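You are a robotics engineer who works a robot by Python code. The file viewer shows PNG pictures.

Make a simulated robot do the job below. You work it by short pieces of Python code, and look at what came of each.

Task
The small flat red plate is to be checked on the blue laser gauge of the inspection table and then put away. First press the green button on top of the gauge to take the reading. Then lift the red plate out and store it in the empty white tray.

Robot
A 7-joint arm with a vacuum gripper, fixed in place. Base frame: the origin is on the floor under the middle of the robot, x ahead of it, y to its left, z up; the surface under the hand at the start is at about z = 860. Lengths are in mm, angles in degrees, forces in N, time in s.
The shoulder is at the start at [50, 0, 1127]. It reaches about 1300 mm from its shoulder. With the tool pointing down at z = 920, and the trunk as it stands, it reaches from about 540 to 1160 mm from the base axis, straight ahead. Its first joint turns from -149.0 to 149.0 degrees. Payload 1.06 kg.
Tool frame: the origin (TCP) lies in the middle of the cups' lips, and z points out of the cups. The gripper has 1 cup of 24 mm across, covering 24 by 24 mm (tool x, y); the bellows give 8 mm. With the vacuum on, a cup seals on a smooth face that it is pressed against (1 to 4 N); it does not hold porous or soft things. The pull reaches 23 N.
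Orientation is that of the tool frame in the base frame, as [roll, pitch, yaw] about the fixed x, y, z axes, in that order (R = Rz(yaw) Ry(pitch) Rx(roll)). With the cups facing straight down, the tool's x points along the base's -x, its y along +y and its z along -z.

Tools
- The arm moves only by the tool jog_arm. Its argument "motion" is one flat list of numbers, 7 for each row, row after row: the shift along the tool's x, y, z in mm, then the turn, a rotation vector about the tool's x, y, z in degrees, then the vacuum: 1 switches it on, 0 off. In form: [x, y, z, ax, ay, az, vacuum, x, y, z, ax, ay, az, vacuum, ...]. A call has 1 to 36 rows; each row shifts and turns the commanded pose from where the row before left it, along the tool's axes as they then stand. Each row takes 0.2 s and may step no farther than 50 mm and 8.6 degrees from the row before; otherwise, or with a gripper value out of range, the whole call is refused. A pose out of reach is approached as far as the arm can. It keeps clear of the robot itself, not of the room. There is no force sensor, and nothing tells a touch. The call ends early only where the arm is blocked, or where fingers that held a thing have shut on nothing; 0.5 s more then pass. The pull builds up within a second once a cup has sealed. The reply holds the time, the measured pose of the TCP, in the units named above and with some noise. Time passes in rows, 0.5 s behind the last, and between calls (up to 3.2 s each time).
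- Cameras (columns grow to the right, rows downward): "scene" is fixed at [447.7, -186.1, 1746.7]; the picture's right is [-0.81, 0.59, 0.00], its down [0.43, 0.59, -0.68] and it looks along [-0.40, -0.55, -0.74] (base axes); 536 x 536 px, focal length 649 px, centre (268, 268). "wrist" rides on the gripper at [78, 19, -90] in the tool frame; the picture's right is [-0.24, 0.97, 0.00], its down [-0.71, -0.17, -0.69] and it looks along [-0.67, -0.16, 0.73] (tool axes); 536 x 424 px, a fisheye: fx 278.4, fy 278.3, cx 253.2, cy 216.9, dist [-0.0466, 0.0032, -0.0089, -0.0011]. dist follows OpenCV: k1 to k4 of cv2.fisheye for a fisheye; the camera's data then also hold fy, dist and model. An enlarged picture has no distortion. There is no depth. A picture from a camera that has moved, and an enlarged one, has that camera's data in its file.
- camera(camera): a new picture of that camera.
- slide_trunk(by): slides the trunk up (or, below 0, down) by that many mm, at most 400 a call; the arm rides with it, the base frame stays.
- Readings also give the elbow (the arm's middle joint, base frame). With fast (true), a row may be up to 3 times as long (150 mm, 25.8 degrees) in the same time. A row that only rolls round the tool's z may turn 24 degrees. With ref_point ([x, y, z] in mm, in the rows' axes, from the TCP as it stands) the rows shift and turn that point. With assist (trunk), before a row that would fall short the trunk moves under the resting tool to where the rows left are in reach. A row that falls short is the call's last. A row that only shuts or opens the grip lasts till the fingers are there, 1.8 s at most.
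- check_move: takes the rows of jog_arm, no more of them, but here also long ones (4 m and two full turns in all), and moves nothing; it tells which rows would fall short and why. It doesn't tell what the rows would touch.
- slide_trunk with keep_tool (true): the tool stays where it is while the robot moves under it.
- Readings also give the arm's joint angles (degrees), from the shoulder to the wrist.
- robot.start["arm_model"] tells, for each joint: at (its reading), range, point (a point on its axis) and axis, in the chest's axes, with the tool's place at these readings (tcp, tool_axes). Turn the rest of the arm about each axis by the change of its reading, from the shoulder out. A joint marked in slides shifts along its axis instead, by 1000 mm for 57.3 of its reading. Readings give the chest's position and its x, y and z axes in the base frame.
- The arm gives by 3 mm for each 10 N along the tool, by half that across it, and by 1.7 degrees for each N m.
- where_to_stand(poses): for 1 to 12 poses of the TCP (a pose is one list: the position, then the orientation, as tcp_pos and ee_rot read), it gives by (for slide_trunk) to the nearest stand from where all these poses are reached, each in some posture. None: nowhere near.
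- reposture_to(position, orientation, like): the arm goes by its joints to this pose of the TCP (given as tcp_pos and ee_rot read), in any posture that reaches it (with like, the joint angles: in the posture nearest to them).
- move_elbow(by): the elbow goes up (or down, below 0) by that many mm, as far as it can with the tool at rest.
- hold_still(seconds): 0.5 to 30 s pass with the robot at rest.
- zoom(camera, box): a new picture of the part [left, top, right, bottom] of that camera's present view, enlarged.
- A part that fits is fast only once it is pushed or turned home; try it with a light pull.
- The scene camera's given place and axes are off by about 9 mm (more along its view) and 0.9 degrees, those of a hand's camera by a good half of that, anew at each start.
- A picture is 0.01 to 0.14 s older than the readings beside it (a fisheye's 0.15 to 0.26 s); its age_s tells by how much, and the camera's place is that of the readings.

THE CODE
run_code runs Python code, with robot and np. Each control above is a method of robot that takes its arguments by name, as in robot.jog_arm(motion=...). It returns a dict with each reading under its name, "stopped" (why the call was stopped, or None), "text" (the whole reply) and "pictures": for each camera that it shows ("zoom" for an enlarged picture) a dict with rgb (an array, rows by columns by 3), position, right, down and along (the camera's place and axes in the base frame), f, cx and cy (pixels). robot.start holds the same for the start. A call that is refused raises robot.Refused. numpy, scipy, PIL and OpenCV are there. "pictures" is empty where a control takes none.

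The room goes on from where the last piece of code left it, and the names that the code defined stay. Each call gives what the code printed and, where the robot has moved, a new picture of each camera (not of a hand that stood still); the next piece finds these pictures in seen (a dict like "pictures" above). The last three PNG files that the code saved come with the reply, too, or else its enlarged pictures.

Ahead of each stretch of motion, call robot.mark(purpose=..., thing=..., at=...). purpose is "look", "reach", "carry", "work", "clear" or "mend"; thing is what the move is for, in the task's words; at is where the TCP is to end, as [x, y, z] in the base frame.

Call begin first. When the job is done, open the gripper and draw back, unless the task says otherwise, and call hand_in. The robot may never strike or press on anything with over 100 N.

Request:
begin()

```text
The code runs in /workdir/runs/start0.
time_s: 0.0
tcp_pos: [-152.7, -767.6, 1260.9]
ee_rot: [180.0, 0.0, 180.0]
joint angles: [104.8, 112.5, 10.5, 11.2, 0.0, -112.5, -104.8]
elbow: [-129.8, -680.3, 1417.7]
trunk travel left (down, up): [-622.0, 88.0]
chest position: [-0.2, 0.1, 1127.5]
chest axes: [[1.0, -0.0002, 0.0001], [0.0002, 1.0, 0.0001], [-0.0001, -0.0001, 1.0]]
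at 0 s; pictures: scene, wrist
```

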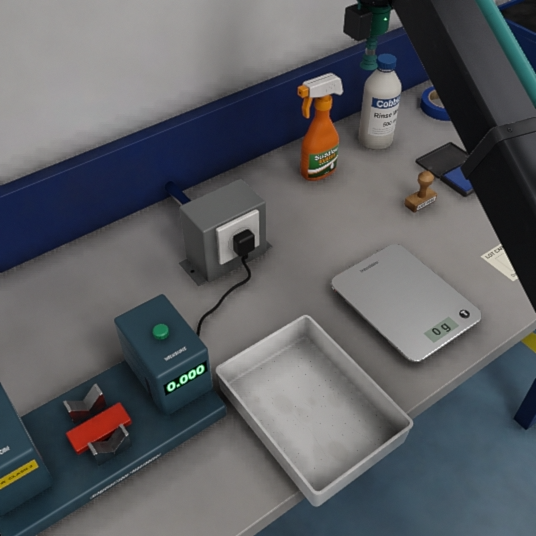

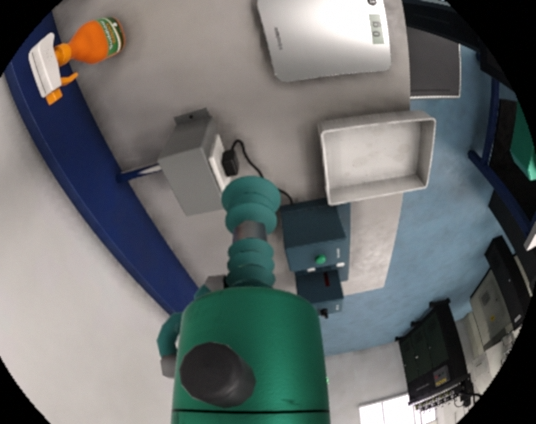

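```python
import pprint
s=robot.start
for k,v in s.items():
    if k!='pictures': print(k, v)
for c,p in s['pictures'].items():
    print(c,{k:(v if k!='rgb' else v.shape) for k,v in p.items()})
z1=robot.zoom(camera='scene',box=[0,280,256,536])
z2=robot.zoom(camera='scene',box=[50,370,150,470])
z3=robot.zoom(camera='wrist',box=[260,190,380,330])
for z in (z1,z2,z3):
    for c,p in z['pictures'].items():
        print(c,{k:(v if k!='rgb' else v.shape) for k,v in p.items()})
```

```text
stopped None
text time_s: 0.0
tcp_pos: [-152.7, -767.6, 1260.9]
ee_rot: [180.0, 0.0, 180.0]
joint angles: [104.8, 112.5, 10.5, 11.2, 0.0, -112.5, -104.8]
elbow: [-129.8, -680.3, 1417.7]
trunk travel left (down, up): [-622.0, 88.0]
chest position: [-0.2, 0.1, 1127.5]
chest axes: [[1.0, -0.0002, 0.0001], [0.0002, 1.0, 0.0001], [-0.0001, -0.0001, 1.0]]
time_s 0.0
tcp_pos [-152.7, -767.6, 1260.9]
ee_rot [180.0, 0.0, 180.0]
joint angles [104.8, 112.5, 10.5, 11.2, 0.0, -112.5, -104.8]
elbow [-129.8, -680.3, 1417.7]
trunk travel left (down, up) [-622.0, 88.0]
chest position [-0.2, 0.1, 1127.5]
chest axes [[1.0, -0.0002, 0.0001], [0.0002, 1.0, 0.0001], [-0.0001, -0.0001, 1.0]]
arm_model {'at': [104.8, 112.45, 10.52, 11.2, 0.0, -112.45, -104.79], 'range': [[-147.0, 147.0], [38.0, 138.0], [0.0, 18.0], [0.0, 18.0], [-164.0, 164.0], [-115.0, 115.0], [-172.0, 172.0]], 'point': [[50.1, 0.1, -129.9], [50.1, 0.1, 0.1], [-78.3, -485.6, 207.7], [-129.1, -678.1, 290.0], [-129.1, -678.1, 290.0], [-152.7, -767.4, 328.2], [-152.7, -767.4, 263.2]], 'axis': [[-0.0001, -0.0001, -1.0], [-0.9668, 0.2555, 0.0001], [-0.2361, -0.8935, 0.382], [-0.2361, -0.8935, 0.382], [-0.2361, -0.8935, 0.382], [-0.9668, 0.2555, 0.0001], [-0.0001, -0.0001, -1.0]], 'slides': [False, False, True, True, False, False, False], 'tcp': [-152.7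, -767.4, 135.2], 'tool_axes': [[-1.0, 0.0002, 0.0001], [0.0002, 1.0, -0.0001], [-0.0001, -0.0001, -1.0]]}
scene {'position': array([ 447.7, -186.1, 1746.7]), 'right': array([-0.8081,  0.589 ,  0.    ]), 'down': array([ 0.4331,  0.5942, -0.6777]), 'along': array([-0.3992, -0.5477, -0.7353]), 'f': 649.0, 'cx': 268.0, 'cy': 268.0, 'age_s': 0.101, 'rgb': (536, 536, 3)}
wrist {'position': array([-231.7, -748.8, 1350.4]), 'right': array([ 2.367e-01,  9.715e-01, -6.000e-04]), 'down': array([ 0.7078, -0.172 ,  0.6851]), 'along': array([ 0.6656, -0.1626, -0.7284]), 'f': 278.4, 'cx': 253.2, 'cy': 216.9, 'fy': 278.3, 'dist': array([-0.0466,  0.0032, -0.0089, -0.0011]), 'model': 'fisheye', 'age_s': 0.176, 'rgb': (424, 536, 3)}
zoom {'position': array([ 447.7, -186.1, 1746.7]), 'right': array([-0.8081,  0.589 ,  0.    ]), 'down': array([ 0.4331,  0.5942, -0.6777]), 'along': array([-0.3992, -0.5477, -0.7353]), 'f': 1358.9, 'cx': 561.1, 'cy': -25.1, 'age_s': 0.101, 'rgb': (536, 536, 3)}
zoom {'position': array([ 447.7, -186.1, 1746.7]), 'right': array([-0.8081,  0.589 ,  0.    ]), 'down': array([ 0.4331,  0.5942, -0.6777]), 'along': array([-0.3992, -0.5477, -0.7353]), 'f': 3478.7, 'cx': 1168.5, 'cy': -546.7, 'age_s': 0.101, 'rgb': (536, 536, 3)}
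zoom {'position': array([-231.7, -748.8, 1350.4]), 'right': array([ 2.367e-01,  9.715e-01, -6.000e-04]), 'down': array([ 0.7078, -0.172 ,  0.6851]), 'along': array([ 0.6656, -0.1626, -0.7284]), 'f': 919.7, 'cx': 10.8, 'cy': 97.1, 'age_s': 0.176, 'rgb': (536, 536, 3)}
at 0 s; pictures: 002_zoom.png, 003_zoom.png, 004_zoom.png
```

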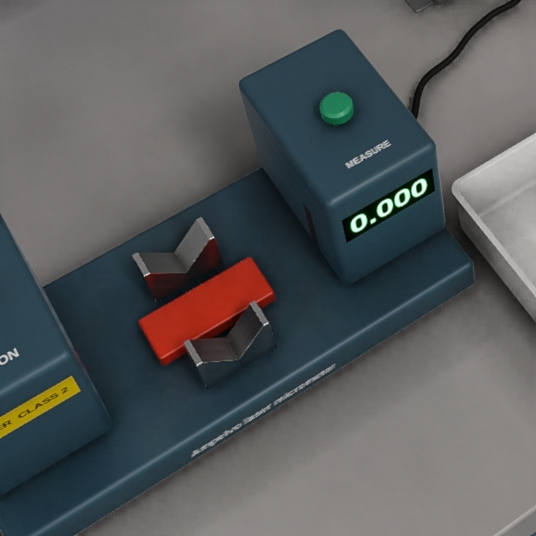

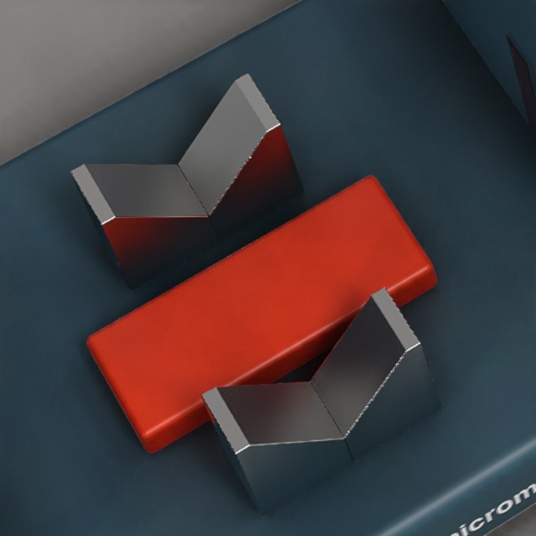

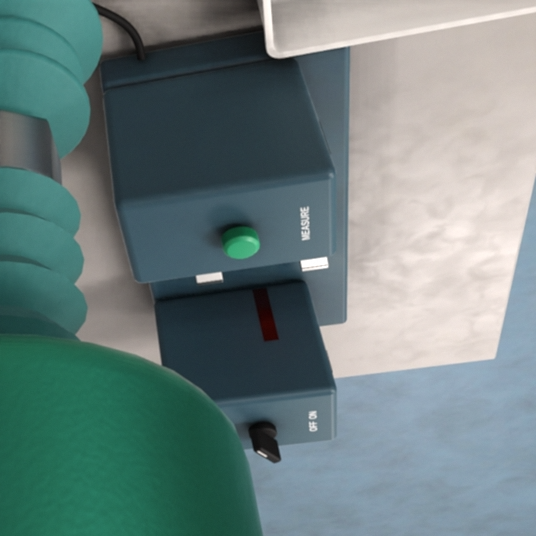

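```python
import cv2
from PIL import Image
def ray(p,u,v):
    if p.get('model')=='fisheye':
        K=np.array([[p['f'],0,p['cx']],[0,p['fy'],p['cy']],[0,0,1.]])
        x,y=cv2.fisheye.undistortPoints(np.array([[[u,v]]],float),K,np.array(p['dist']))[0,0]
    else:
        x=(u-p['cx'])/p['f']; y=(v-p['cy'])/p['f']
    d=np.array(p['along'])+x*np.array(p['right'])+y*np.array(p['down'])
    return np.array(p['position'],float), d/np.linalg.norm(d)
def atz(p,u,v,z):
    o,d=ray(p,u,v); return o+d*(z-o[2])/d[2]
def tri(*rs):
    A=np.zeros((3,3));b=np.zeros(3)
    for o,d in rs:
        M=np.eye(3)-np.outer(d,d);A+=M;b+=M@o
    X=np.linalg.solve(A,b)
    return X.round(1),[round(float(np.linalg.norm(np.cross(X-o,d))),1) for o,d in rs]
def proj(p,X):
    d=np.array(X,float)-p['position']
    c=np.array([d@p['right'],d@p['down'],d@p['along']])
    if p.get('model')=='fisheye':
        K=np.array([[p['f'],0,p['cx']],[0,p['fy'],p['cy']],[0,0,1.]])
        return cv2.fisheye.distortPoints(np.array([[c[:2]/c[2]]]),K,np.array(p['dist']))[0,0]
    return np.array([p['cx']+p['f']*c[0]/c[2],p['cy']+p['f']*c[1]/c[2]])
S0=s['pictures']['scene'];W0=s['pictures']['wrist']
Z1=z1['pictures']['zoom'];Z2=z2['pictures']['zoom'];Z3=z3['pictures']['zoom']
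print('button',tri(ray(Z1,336.5,105),ray(Z3,241,245)))
print('tower top corners')
print(tri(ray(Z1,342,30),ray(Z3,118,205)))
print(tri(ray(Z1,240,80),ray(Z3,137,282)))
print(tri(ray(Z1,435,147),ray(Z3,333,175)))
print(tri(ray(Z1,331,203),ray(Z3,333,255)))
print('tray')
print(tri(ray(S0,307,316),ray(W0,319,123)))
print(tri(ray(S0,216,368),ray(W0,329,204)))
print(tri(ray(S0,412,423),ray(W0,435,117)))
print(tri(ray(S0,316,497),ray(W0,427,187)))
z4=robot.zoom(camera='scene',box=[200,290,430,520])
z5=robot.zoom(camera='wrist',box=[300,90,450,220])
z6=robot.zoom(camera='scene',box=[310,0,420,110])
Z4=z4['pictures']['zoom'];Z5=z5['pictures']['zoom'];Z6=z6['pictures']['zoom']
print(proj(S0,s['tcp_pos']),proj(Z6,s['tcp_pos']),proj(W0,s['tcp_pos']))
```

```text
button (array([ 239.1, -723.5, 1007.3]), [5.4, 5.4])
tower top corners
(array([ 199. , -790.7,  994.5]), [4.5, 4.5])
(array([ 279.8, -791.5,  994.9]), [5.2, 5.2])
(array([ 199.9, -664.9,  995.1]), [3.6, 3.6])
(array([ 278.4, -665.9,  995.5]), [4.5, 4.5])
tray
(array([  -7.1, -687.1,  894.8]), [7.9, 7.9])
(array([ 178.3, -683.9,  907.7]), [5.0, 5.0])
(array([  -1. , -440.3,  906.7]), [5.1, 5.1])
(array([ 180.4, -436.2,  906. ]), [5.1, 5.1])
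[369.15969208  72.07975084] [288.23917749 351.20387061] [254.32607165 211.91037892]
at 0 s; pictures: 005_zoom.png, 006_zoom.png, 007_zoom.png
```

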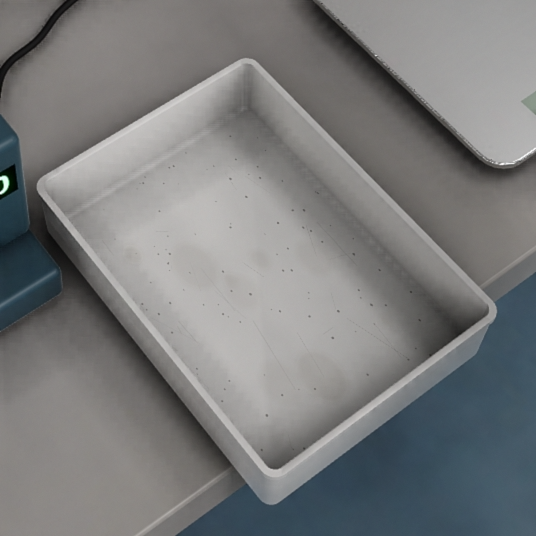

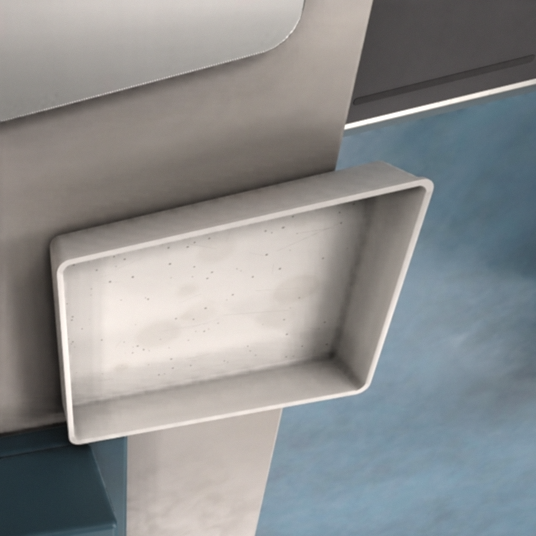

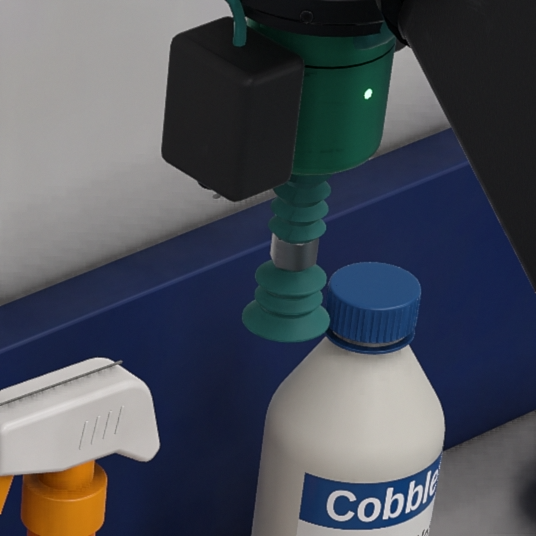

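```python
def zoom(cam,box):
    return robot.zoom(camera=cam,box=box)['pictures']['zoom']
def save(p,name,scale=2,pts=None,gain=1.0):
    im=np.clip(np.array(p['rgb']).astype(float)*gain,0,255).astype(np.uint8)
    im=cv2.resize(im,None,fx=scale,fy=scale,interpolation=cv2.INTER_CUBIC)
    if pts is not None:
        for q in pts:
            cv2.circle(im,(int(round((q[0])*scale)),int(round((q[1])*scale))),1,(255,255,0),-1)
    Image.fromarray(im).save(name)
Z7=zoom('wrist',[208,165,298,255])
Z8=zoom('scene',[110,290,240,420])
Z9=zoom('wrist',[270,195,360,285])
for p in (Z7,Z8,Z9): print(p['f'],p['cx'],p['cy'])
print(proj(Z7,s['tcp_pos']))
save(Z7,'a.png');save(Z8,'b.png',gain=1.5);save(Z9,'c.png',gain=1.3)
```

```text
1618.8 269.0 309.6
2675.9 651.4 -90.7
1503.8 -91.3 130.5
[275.54855886 280.57292336]
at 0 s; pictures: a.png, b.png, c.png
```

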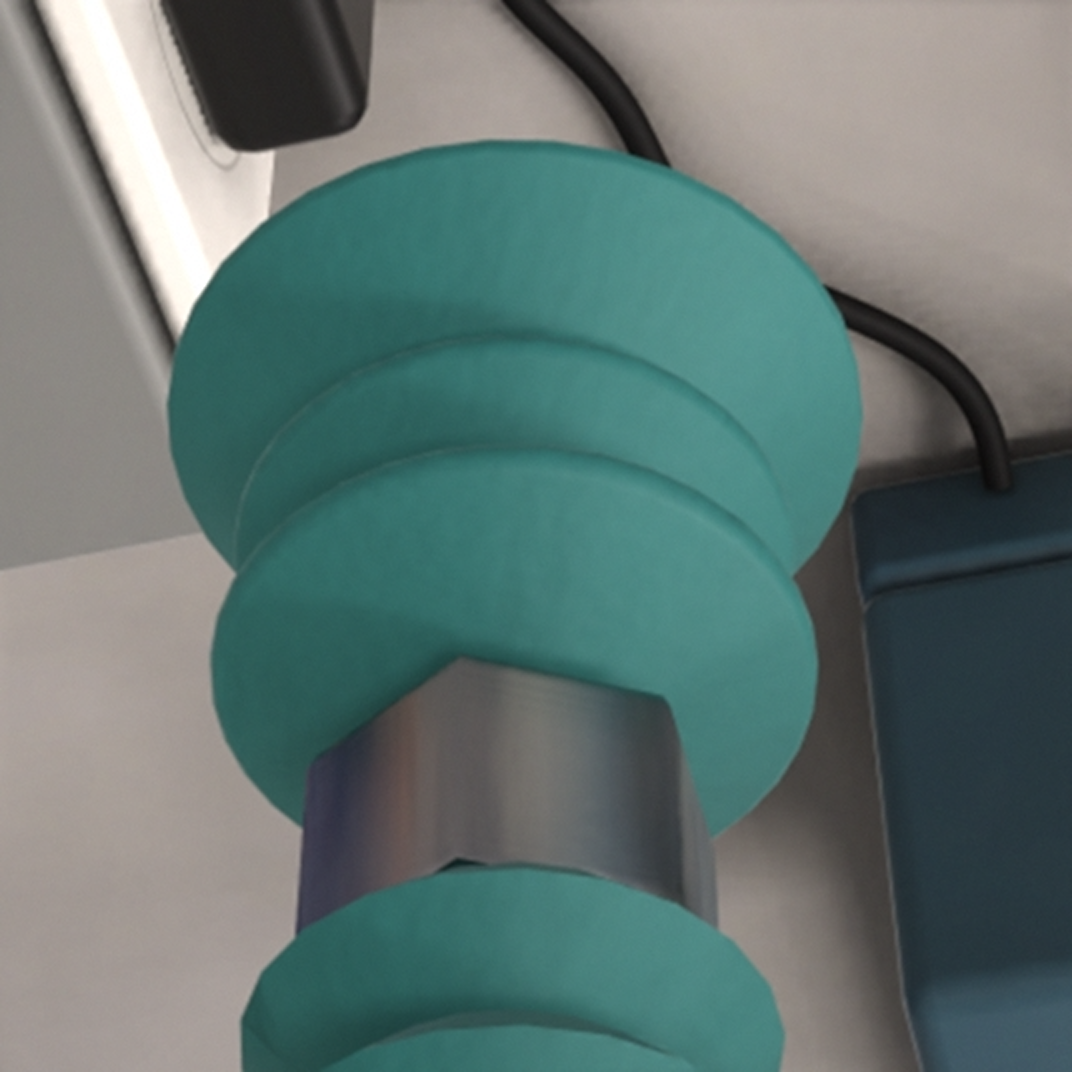

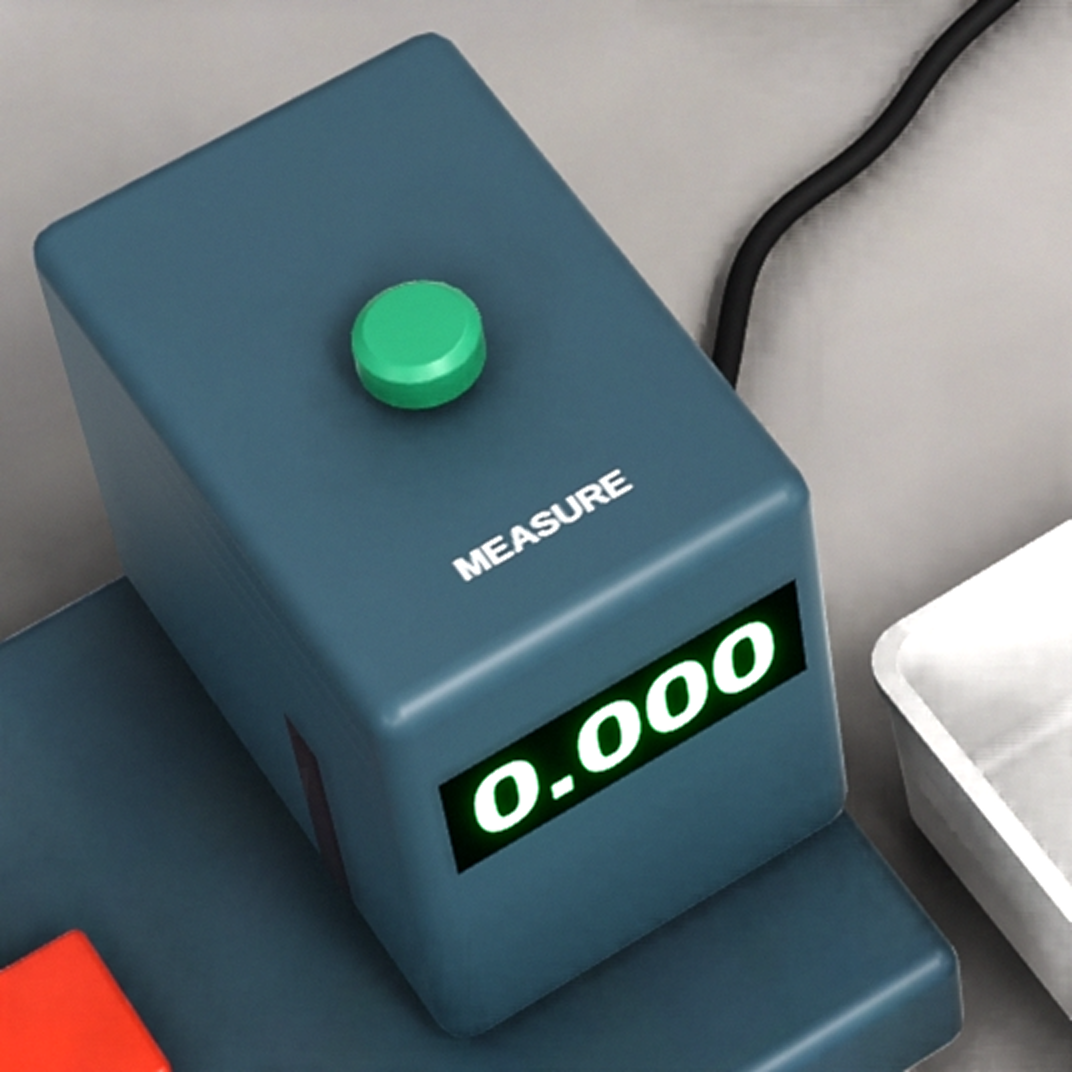

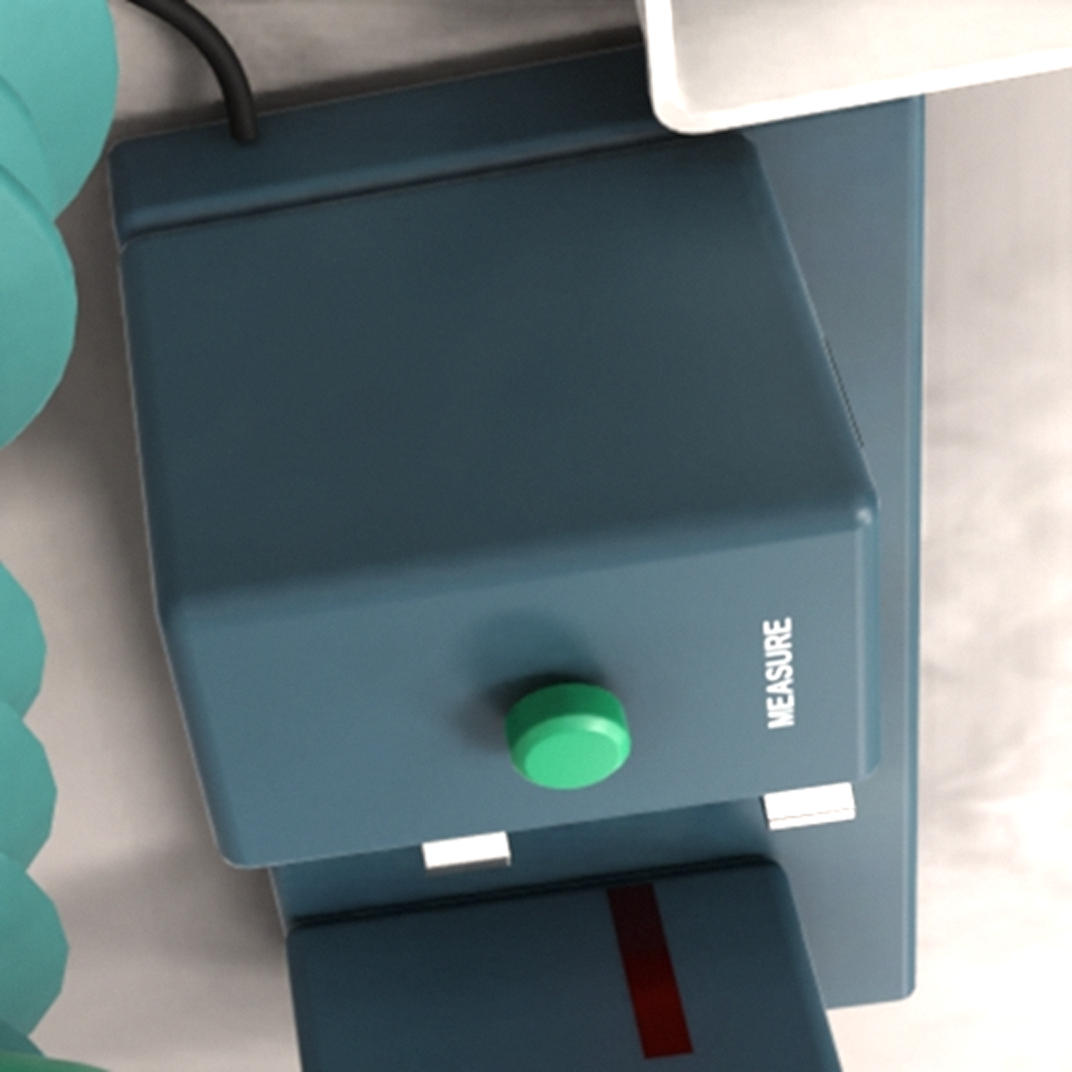

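```python
from scipy.spatial.transform import Rotation as Rot
def Rof(e): return Rot.from_euler('xyz',e,degrees=True).as_matrix()
cmdP=np.array(s['tcp_pos'],float); cmdR=Rof(s['ee_rot'])
def rows_for(poses,P=None,R=None):
    P=cmdP.copy() if P is None else P; R=cmdR.copy() if R is None else R
    out=[]
    for (p,r,v) in poses:
        p=np.array(p,float)
        out+=list(R.T@(p-P))+list(Rot.from_matrix(R.T@r).as_rotvec(degrees=True))+[v]
        P,R=p,r
    return [round(float(x),3) for x in out],P,R
def ease(t): return t*t*(3-2*t)
def line(p1,R1,n,v,P=None,R=None):
    P=cmdP if P is None else np.array(P,float); R=cmdR if R is None else R
    rv=Rot.from_matrix(R.T@R1).as_rotvec()
    return [(P+(np.array(p1)-P)*ease(i/n),R@Rot.from_rotvec(rv*ease(i/n)).as_matrix(),v) for i in range(1,n+1)]
def go(poses):
    global cmdP,cmdR,last
    m,P,R=rows_for(poses)
    last=robot.jog_arm(motion=m)
    cmdP,cmdR=P,R
    print(last['text'],'\nstopped',last['stopped'],'cmd',P.round(1))
    return last
Rw=cmdR@Rot.from_rotvec([0,0,90],degrees=True).as_matrix()
print(Rw.round(2),Rot.from_matrix(Rw).as_euler('xyz',degrees=True))
for z in (890,900,910): print(atz(Z2,262,305,z))
m,_,_=rows_for([([240,-722,1075],Rw,0),([240,-722,990],Rw,0),([240,-722,1040],Rw,0),([345,-722,1040],Rw,0),([345,-722,890],Rw,0),([345,-722,1050],Rw,0),([90,-590,1050],Rw,0),([90,-590,865],Rw,0)])
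print(robot.check_move(motion=m)['text'])
```

```text
[[-0.  1.  0.]
 [ 1.  0.  0.]
 [ 0.  0. -1.]] [180.   0.  90.]
[ 369.19640817 -714.35182685  890.        ]
[ 370.11275685 -708.18570304  900.        ]
[ 371.02910554 -702.01957923  910.        ]
every row is in reach
at 0 s; pictures: scene, wrist
```

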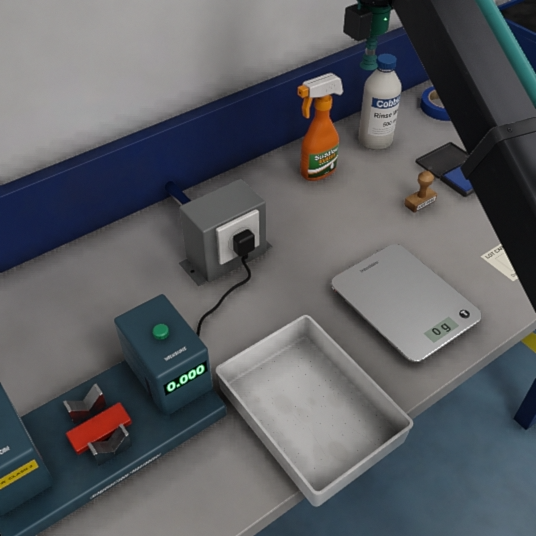

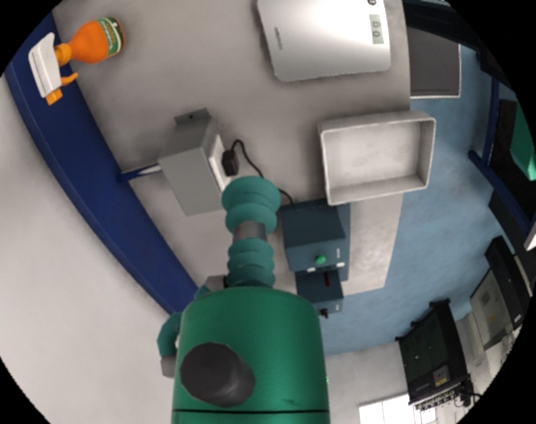

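```python
robot.mark(purpose='reach',thing='green button',at=[240,-722,1060])
r1=go(line([240,-722,1060],Rw,17,0))
```

```text
time_s: 3.9
tcp_pos: [240.0, -721.7, 1060.4]
ee_rot: [-179.7, 0.1, 90.2]
joint angles: [75.2, 99.6, 7.6, 8.2, -0.3, -99.6, 14.6]
elbow: [214.9, -627.8, 1237.6]
joints allow a turn about the tool's z of: [150.0, -180.0]
trunk travel left (down, up): [-622.0, 88.0]
chest position: [-0.2, 0.1, 1127.5]
chest axes: [[1.0, 0.0, 0.0001], [0.0, 1.0, 0.0001], [-0.0001, -0.0001, 1.0]] 
stopped None cmd [ 240. -722. 1060.]
at 4 s; pictures: scene, wrist
```

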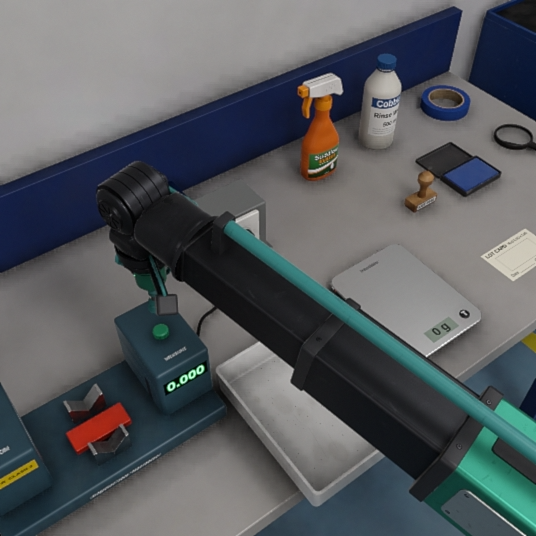

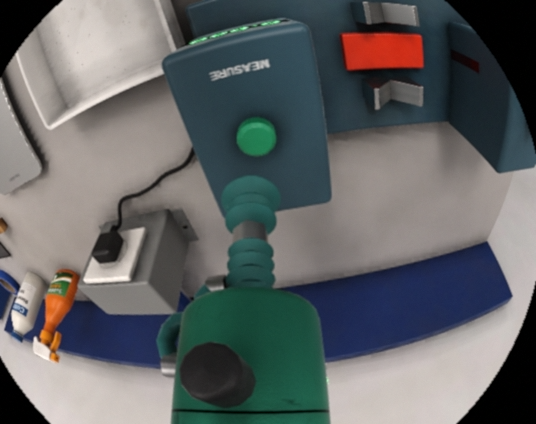

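```python
def zoomr(cam,box):
    r=robot.zoom(camera=cam,box=box); p=r['pictures']['zoom']
    print({k:v for k,v in r.items() if k in('tcp_pos','ee_rot','time_s')},p['position'],p['right'],p['down'],p['along'],p['f'],p['cx'],p['cy'])
    return p
W1=seen['wrist'];S1=seen['scene']
A1=zoomr('wrist',[190,45,310,165])
A2=zoomr('wrist',[325,0,445,120])
A3=zoomr('scene',[115,270,205,360])
save(A1,'a.png',gain=1.3);save(A2,'b.png',gain=1.4);save(A3,'c.png',gain=1.5)
```

```text
{} [ 259.1 -643.9 1148.3] [ 0.973  -0.2311 -0.0038] [-0.1653 -0.7075  0.6872] [-0.1615 -0.6679 -0.7265] 960.6 281.6 717.5
{} [ 259.1 -643.9 1148.3] [ 0.973  -0.2311 -0.0038] [-0.1653 -0.7075  0.6872] [-0.1615 -0.6679 -0.7265] 287.2 -80.0 615.7
{} [ 447.7 -186.1 1746.7] [-0.8081  0.589   0.    ] [ 0.4331  0.5942 -0.6777] [-0.3992 -0.5477 -0.7353] 3865.2 911.2 -11.9
at 4 s; pictures: a.png, b.png, c.png
```

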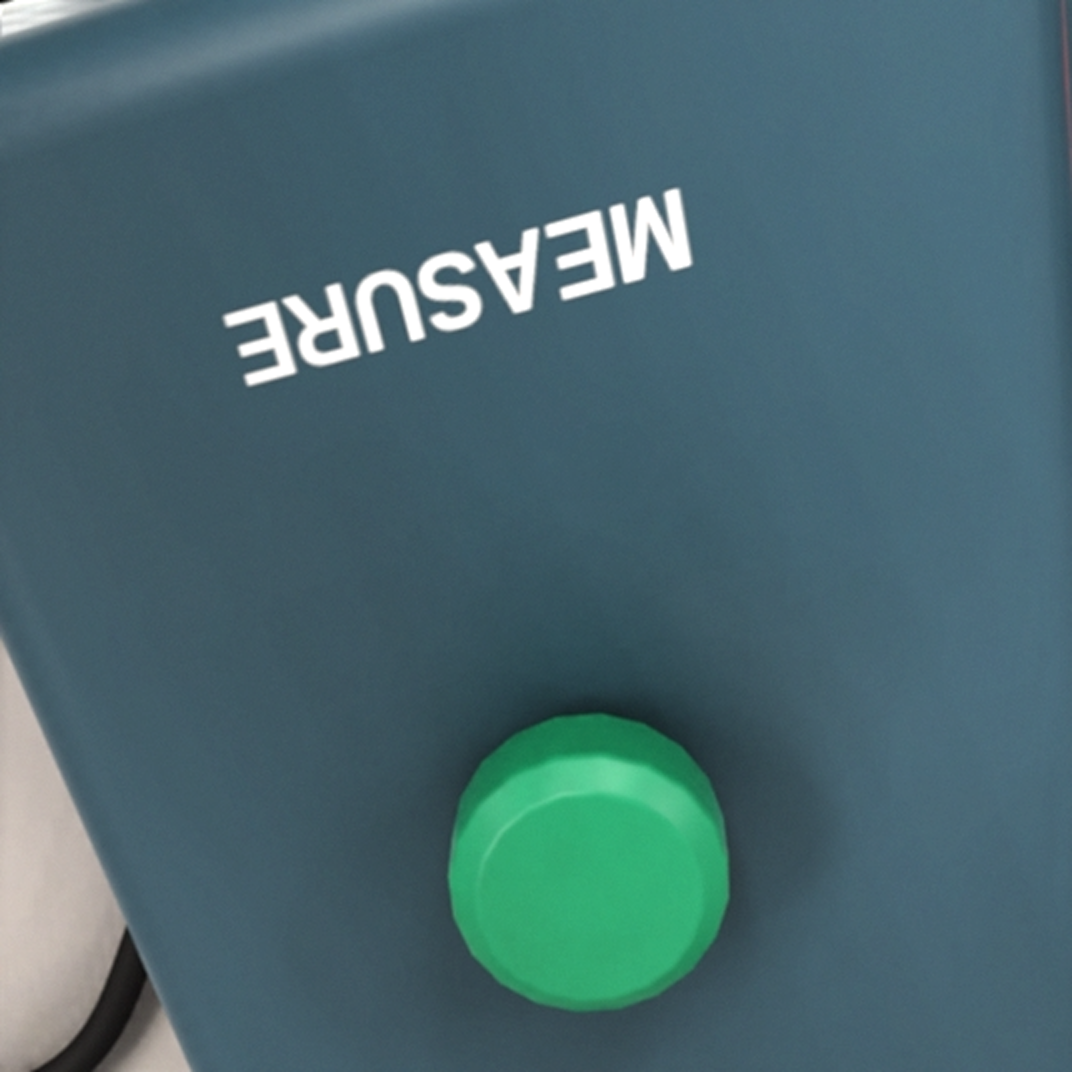

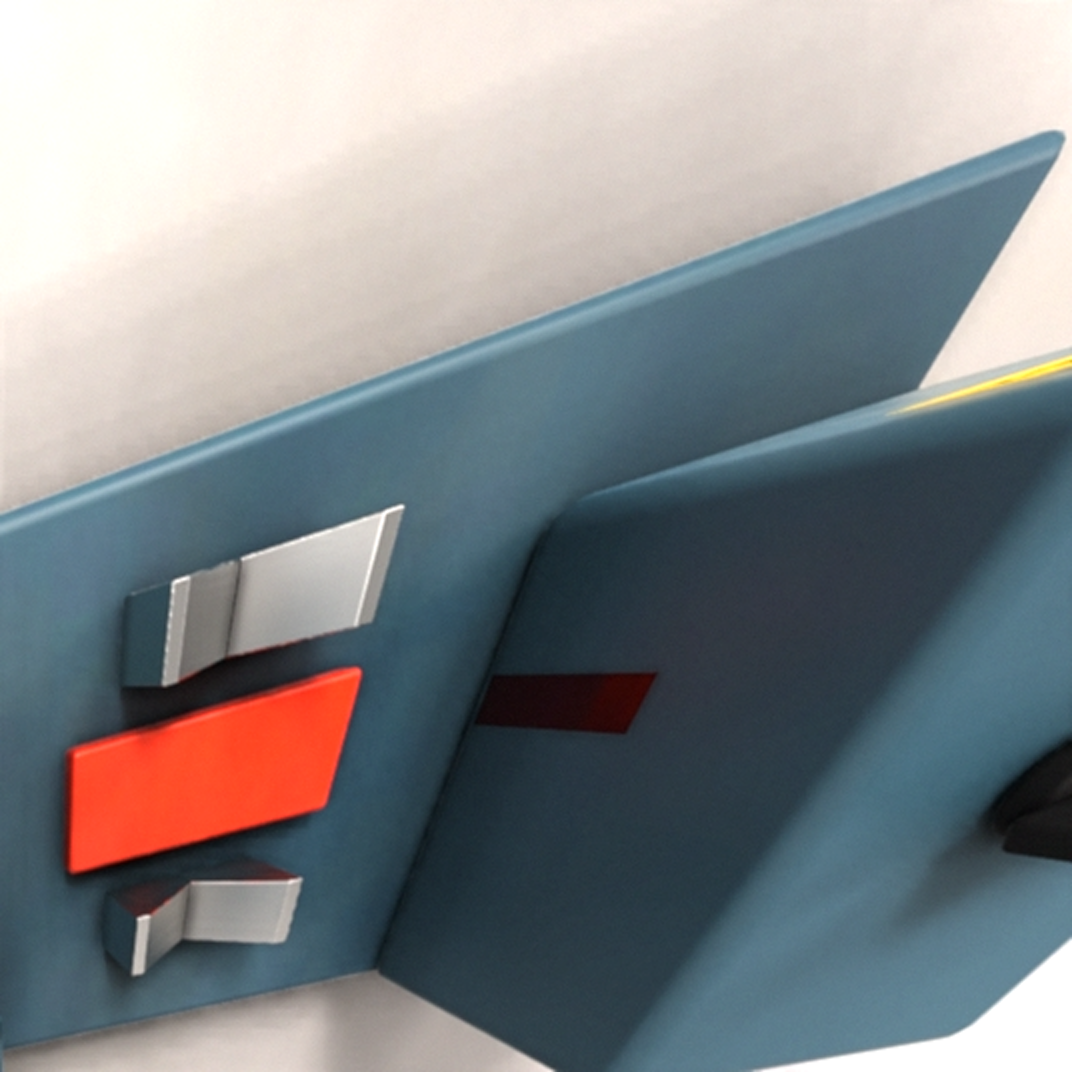

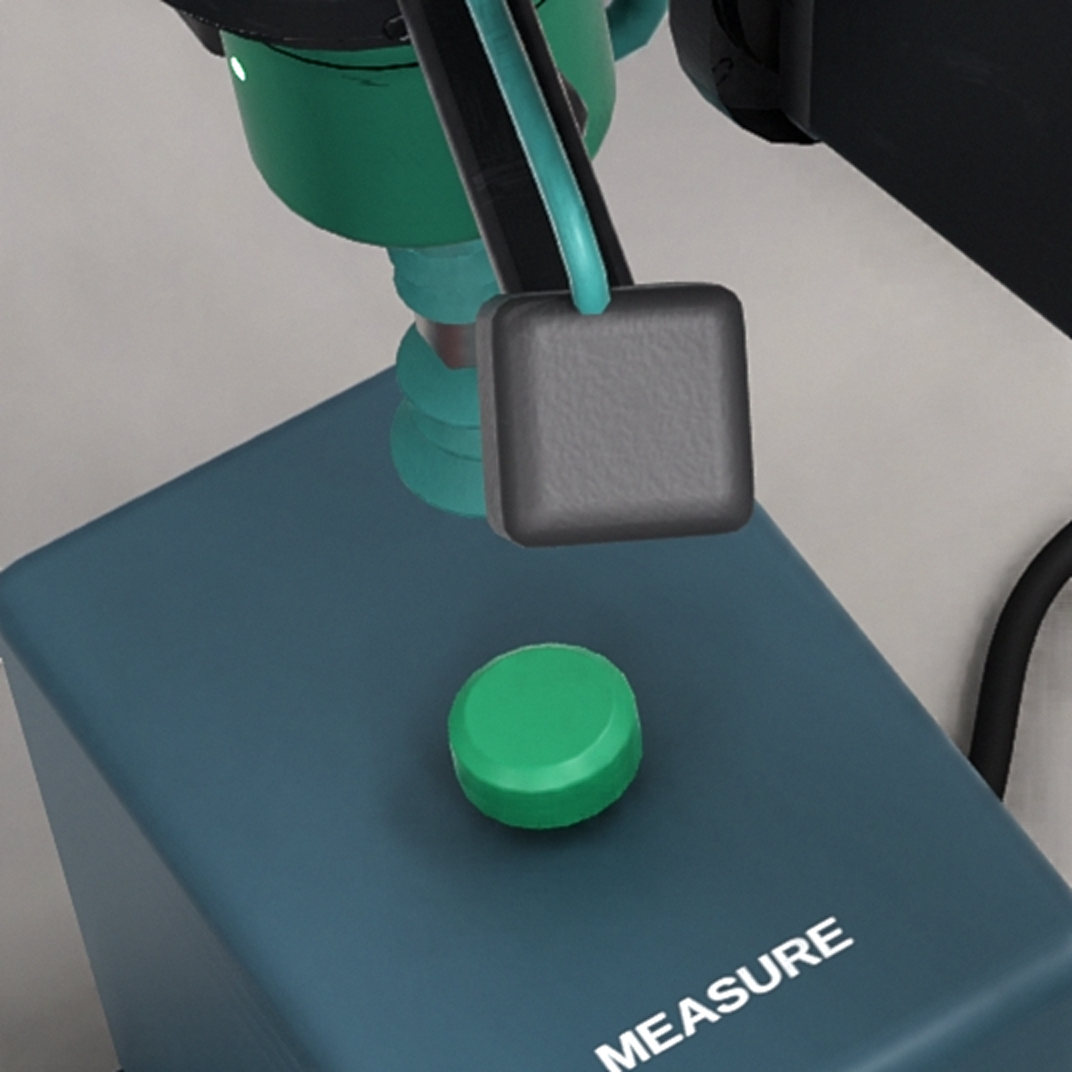

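```python
from scipy.optimize import least_squares
# obs: (name, picture, poseindex or None for scene, u, v, sigma px)
poses=[(np.array(s['tcp_pos']),Rof(s['ee_rot'])),(np.array(r1['tcp_pos']),Rof(r1['ee_rot']))]
obs=[]
def add(p,k,sc,sig,**pts):
    for n,(u,v) in pts.items(): obs.append((n,p,k,u/sc,v/sc,sig))
add(Z8,None,2,1,btn=(419,323),Mb=(464,581),Mt=(453,563),Et=(621,470),Eb=(633,486))
add(Z9,0,2,1,btn=(570,757),Mb=(793,724),Mt=(769,728),Et=(764,621),Eb=(790,618),fpm=(425,869),fpp=(511,864),npm=(770,829),npp=(856,819),w1=(645,1058),w2=(693,1052))
add(A1,1,2,1.5,btn=(589,895),Mb=(681,188),Mt=(692,266),Et=(247,387),Eb=(223,315))
add(Z2,None,1,2,fpm=(71,172),fpp=(103,224),fmm=(247,74),fmp=(280,124),npm=(203,394),npp=(237,451),nmm=(384,288),nmp=(420,343))
add(Z2,None,1,4,Ppm=(86,342),Ppp=(148,440),Pmm=(373,174),Pmp=(434,264))
add(A2,1,2,1.5,npp=(404,505),npm=(372,622),nmp=(172,581),nmm=(163,686),fpp=(302,878),fpm=(286,941),fmp=(137,917),fmm=(132,975),Ppp=(362,667),Ppm=(327,808),Pmp=(72,748),Pmm=(70,875),w1=(627,733),w2=(657,673))
add(Z4,None,1,2.5,T1=(248,61),T2=(40,186),T3=(493,311),T4=(272,473))
add(Z5,0,1,2.5,T1=(61,265),T2=(72,441),T3=(430,183),T4=(365,391))
add(W1,1,1,1.5,T1=(50,127))
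cup=[(Z7,0,0,257.5,205,5),(Z6,None,0,286,316,2.5),(A3,None,1,499/2,432/2,4)]
def corr(p,k,x):
    q=dict(p); A=np.array([p['right'],p['down'],p['along']]).T
    e=x[:6] if k is None else x[6:12]
    pos=p['position']+A@e[:3]; A=A@Rot.from_rotvec(e[3:],degrees=True).as_matrix()
    if k is not None and k>=0:
        g=x[12+6*k:18+6*k]; G=Rot.from_rotvec(g[3:],degrees=True).as_matrix()
        pos=poses[k][0]+g[:3]+G@(pos-poses[k][0]); A=G@A
    q['position']=pos;q['right'],q['down'],q['along']=A.T
    return q
def solve(extra=None):
    global X,PT,names
    names=sorted({o[0] for o in obs}); n0=12+6*len(poses)
    x0=np.zeros(n0+3*len(names))
    for i,n in enumerate(names): x0[n0+3*i:n0+3*i+3]=tri(*[ray(o[1],o[3],o[4]) for o in obs if o[0]==n])[0]
    def res(x):
        P={n:x[n0+3*i:n0+3*i+3] for i,n in enumerate(names)}
        r=list(x[:12]/np.array([5,5,8,.6,.6,.6,3,3,4.5,.35,.35,.35]))
        r+=list(x[12:n0]/np.tile([.4,.4,.4,.08,.08,.08],len(poses)))
        C={}
        for n,p,k,u,v,sg in obs:
            if id(p) not in C: C[id(p)]=corr(p,k,x)
            r+=list((proj(C[id(p)],P[n])-[u,v])/sg)
        for p,k,j,u,v,sg in cup: r+=list((proj(corr(p,k,x),poses[j][0]+x[12+6*j:15+6*j])-[u,v])/sg)
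        for grp,sg in ((['T1','T2','T3','T4'],1),(['fpm','fpp','fmm','fmp','npm','npp','nmm','nmp'],.4),(['Ppm','Ppp','Pmm','Pmp'],.4),(['Mb','Mt','Et','Eb'],.2)):
            zz=np.array([P[g][2] for g in grp]); r+=list((zz-zz.mean())/sg)
        if extra: r+=extra(P,x)
        return np.array(r)
    so=least_squares(res,x0); X=so.x
    sd=np.sqrt(np.diag(np.linalg.inv(so.jac.T@so.jac)))
    PT={n:X[n0+3*i:n0+3*i+3] for i,n in enumerate(names)}
    print('cost',2*so.cost,len(so.fun)-len(X),'max',np.abs(so.fun).max());print(X[:n0].round(2))
    for i,n in enumerate(names): print(n,PT[n].round(1),sd[n0+3*i:n0+3*i+3].round(1))
    print('plate',np.mean([PT[n] for n in('Ppm','Ppp','Pmm','Pmp')],0))
solve()
c=corr(Z7,0,X); dd=(poses[0][0]-c['position'])@c['along']; print(dd,347*dd/c['f'])
```

```text
cost 35.282515621833184 69 max 1.7980536016918904
[ 3.16  1.36  7.27 -0.31 -0.14  0.16  1.7   4.57  3.47 -0.31 -0.22 -0.01
 -0.02 -0.01  0.03 -0.01  0.01  0.06  0.04  0.   -0.01 -0.02  0.   -0.07]
Eb [ 227.2 -679.1  998.9] [0.6 1.  1.2]
Et [ 227.2 -683.7  998.8] [0.6 1.  1.2]
Mb [ 259.6 -679.2  998.8] [0.6 1.  1.2]
Mt [ 259.4 -683.7  998.9] [0.6 1.  1.2]
Pmm [ 328.7 -719.5  903.3] [1.1 1.4 2. ]
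Pmp [ 328.4 -683.1  903.4] [1.1 1.3 1.9]
Ppm [ 413.8 -719.1  903.3] [1.3 1.5 1.9]
Ppp [ 412.6 -683.3  903.3] [1.3 1.4 1.9]
T1 [  10.3 -680.2  908.6] [1.4 1.4 1.6]
T2 [ 183.9 -679.7  908.6] [1.6 1.8 1.8]
T3 [   9.9 -439.1  908.7] [1.6 1.6 1.7]
T4 [ 183.5 -439.2  909.1] [1.6 1.6 1.8]
btn [ 243.1 -721.5 1011. ] [0.6 0.9 1.2]
fmm [ 345.5 -751.6  927.8] [1.  1.4 1.6]
fmp [ 345.3 -731.8  927.8] [0.9 1.3 1.6]
fpm [ 396.6 -752.   927.3] [1.  1.2 1.6]
fpp [ 396.8 -731.9  927.9] [1.  1.2 1.6]
nmm [ 345.5 -671.5  927.8] [0.9 1.2 1.6]
nmp [ 345.3 -651.7  927.8] [0.9 1.2 1.6]
npm [ 396.8 -671.4  928. ] [1.  1.2 1.6]
npp [ 396.8 -651.8  928.2] [1.  1.2 1.6]
w1 [ 456.5 -707.4  948.5] [1.9 1.4 2.1]
w2 [ 456.  -695.8  948.7] [1.9 1.4 2.2]
plate [ 370.88145642 -701.25701467  903.33350324]
117.35852607595602 25.156540986135866
at 4 s; pictures: none, as the robot has not moved
```

```python
robot.mark(purpose='work',thing='green button',at=[243.1,-721.6,999])
path=[([241,-721.9,1054],Rw,0),([242.4,-721.7,1040],Rw,0)]+[([243.1,-721.6,z],Rw,0) for z in (1026,1016,1010,1006,1003,1000.5,999)]
r2=go(path)
B1=zoomr('scene',[120,300,230,410])
B2=zoomr('wrist',[208,165,298,255])
```

```text
time_s: 6.0
tcp_pos: [242.6, -722.0, 1001.7]
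ee_rot: [-179.7, 0.1, 90.3]
joint angles: [75.0, 95.1, 7.4, 8.0, -0.3, -95.1, 14.7]
elbow: [219.2, -626.0, 1184.6]
joints allow a turn about the tool's z of: [150.0, -180.0]
trunk travel left (down, up): [-622.0, 88.0]
chest position: [-0.2, 0.3, 1127.6]
chest axes: [[1.0, 0.0001, 0.0001], [-0.0001, 1.0, -0.0001], [-0.0001, 0.0001, 1.0]] 
stopped None cmd [ 243.1 -721.6  999. ]
{} [ 447.7 -186.1 1746.7] [-0.8081  0.589   0.    ] [ 0.4331  0.5942 -0.6777] [-0.3992 -0.5477 -0.7353] 3162.5 721.2 -155.9
{} [ 260.7 -644.9 1089.5] [ 0.9732 -0.2303 -0.0042] [-0.1646 -0.708   0.6867] [-0.1611 -0.6675 -0.727 ] 1618.8 269.0 309.6
at 6 s; pictures: scene, wrist, 019_zoom.png, 020_zoom.png
```

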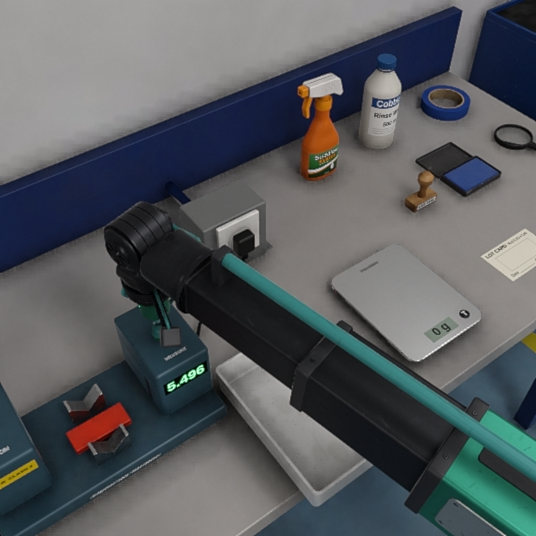

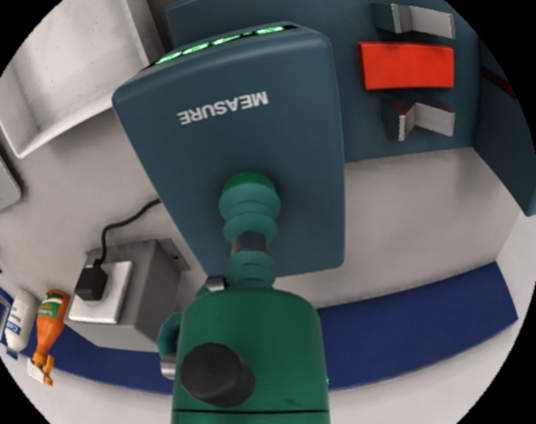

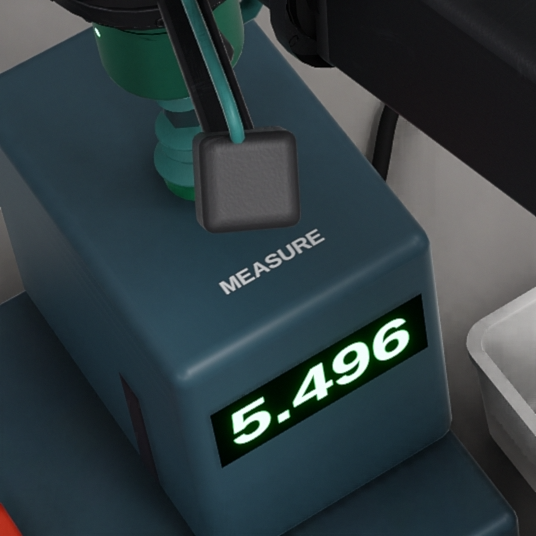

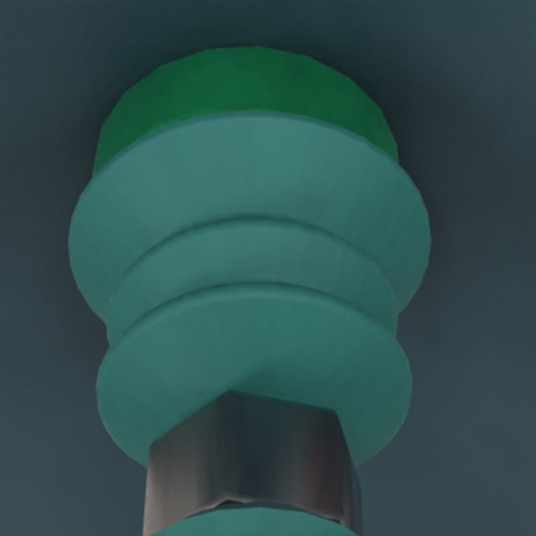

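```python
c=corr(Z6,None,X)
for dz in (40,50,60,70): print(dz,(atz(c,236,201,1260.9+dz)-poses[0][0]).round(0),(atz(c,163,160,1260.9+dz)-poses[0][0]).round(0))
robot.mark(purpose='reach',thing='red plate',at=[371,-701.3,945])
pts=[(243.1,-721.6,1006),(243.5,-721.5,1020),(252,-720,1034),(274,-716.5,1041),(303,-712,1039),(332,-707.5,1029),(355,-704,1010),(367,-702,986),(370.5,-701.4,964),(371,-701.3,950),(371,-701.3,945)]
r3=go([(p,Rw,0) for p in pts])
C1=zoomr('wrist',[150,60,350,260])
C2=zoomr('scene',[40,360,160,480])
save(C1,'a.png',gain=1.3);save(C2,'b.png',gain=1.3)
```

```text
40 [20. -6. 40.] [ 21. -35.  40.]
50 [33.  8. 50.] [ 34. -21.  50.]
60 [46. 21. 60.] [47. -7. 60.]
70 [59. 34. 70.] [60.  7. 70.]
time_s: 8.5
tcp_pos: [370.8, -702.4, 945.3]
ee_rot: [-179.7, 0.0, 90.3]
joint angles: [65.4, 90.8, 8.1, 8.6, -0.3, -90.9, 24.3]
elbow: [330.4, -610.6, 1137.7]
joints allow a turn about the tool's z of: [140.0, -190.0]
trunk travel left (down, up): [-622.0, 88.0]
chest position: [-0.1, 0.1, 1127.5]
chest axes: [[1.0, 0.0, 0.0], [0.0, 1.0, 0.0001], [0.0, -0.0001, 1.0]] 
stopped None cmd [ 371.  -701.3  945. ]
{} [ 390.  -622.5 1033.8] [ 0.9733 -0.2295 -0.0035] [-0.1646 -0.7086  0.6861] [-0.16   -0.6672 -0.7275] 612.1 277.6 428.4
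{} [ 447.7 -186.1 1746.7] [-0.8081  0.589   0.    ] [ 0.4331  0.5942 -0.6777] [-0.3992 -0.5477 -0.7353] 2898.9 1018.4 -410.9
at 9 s; pictures: scene, wrist, a.png, b.png
```

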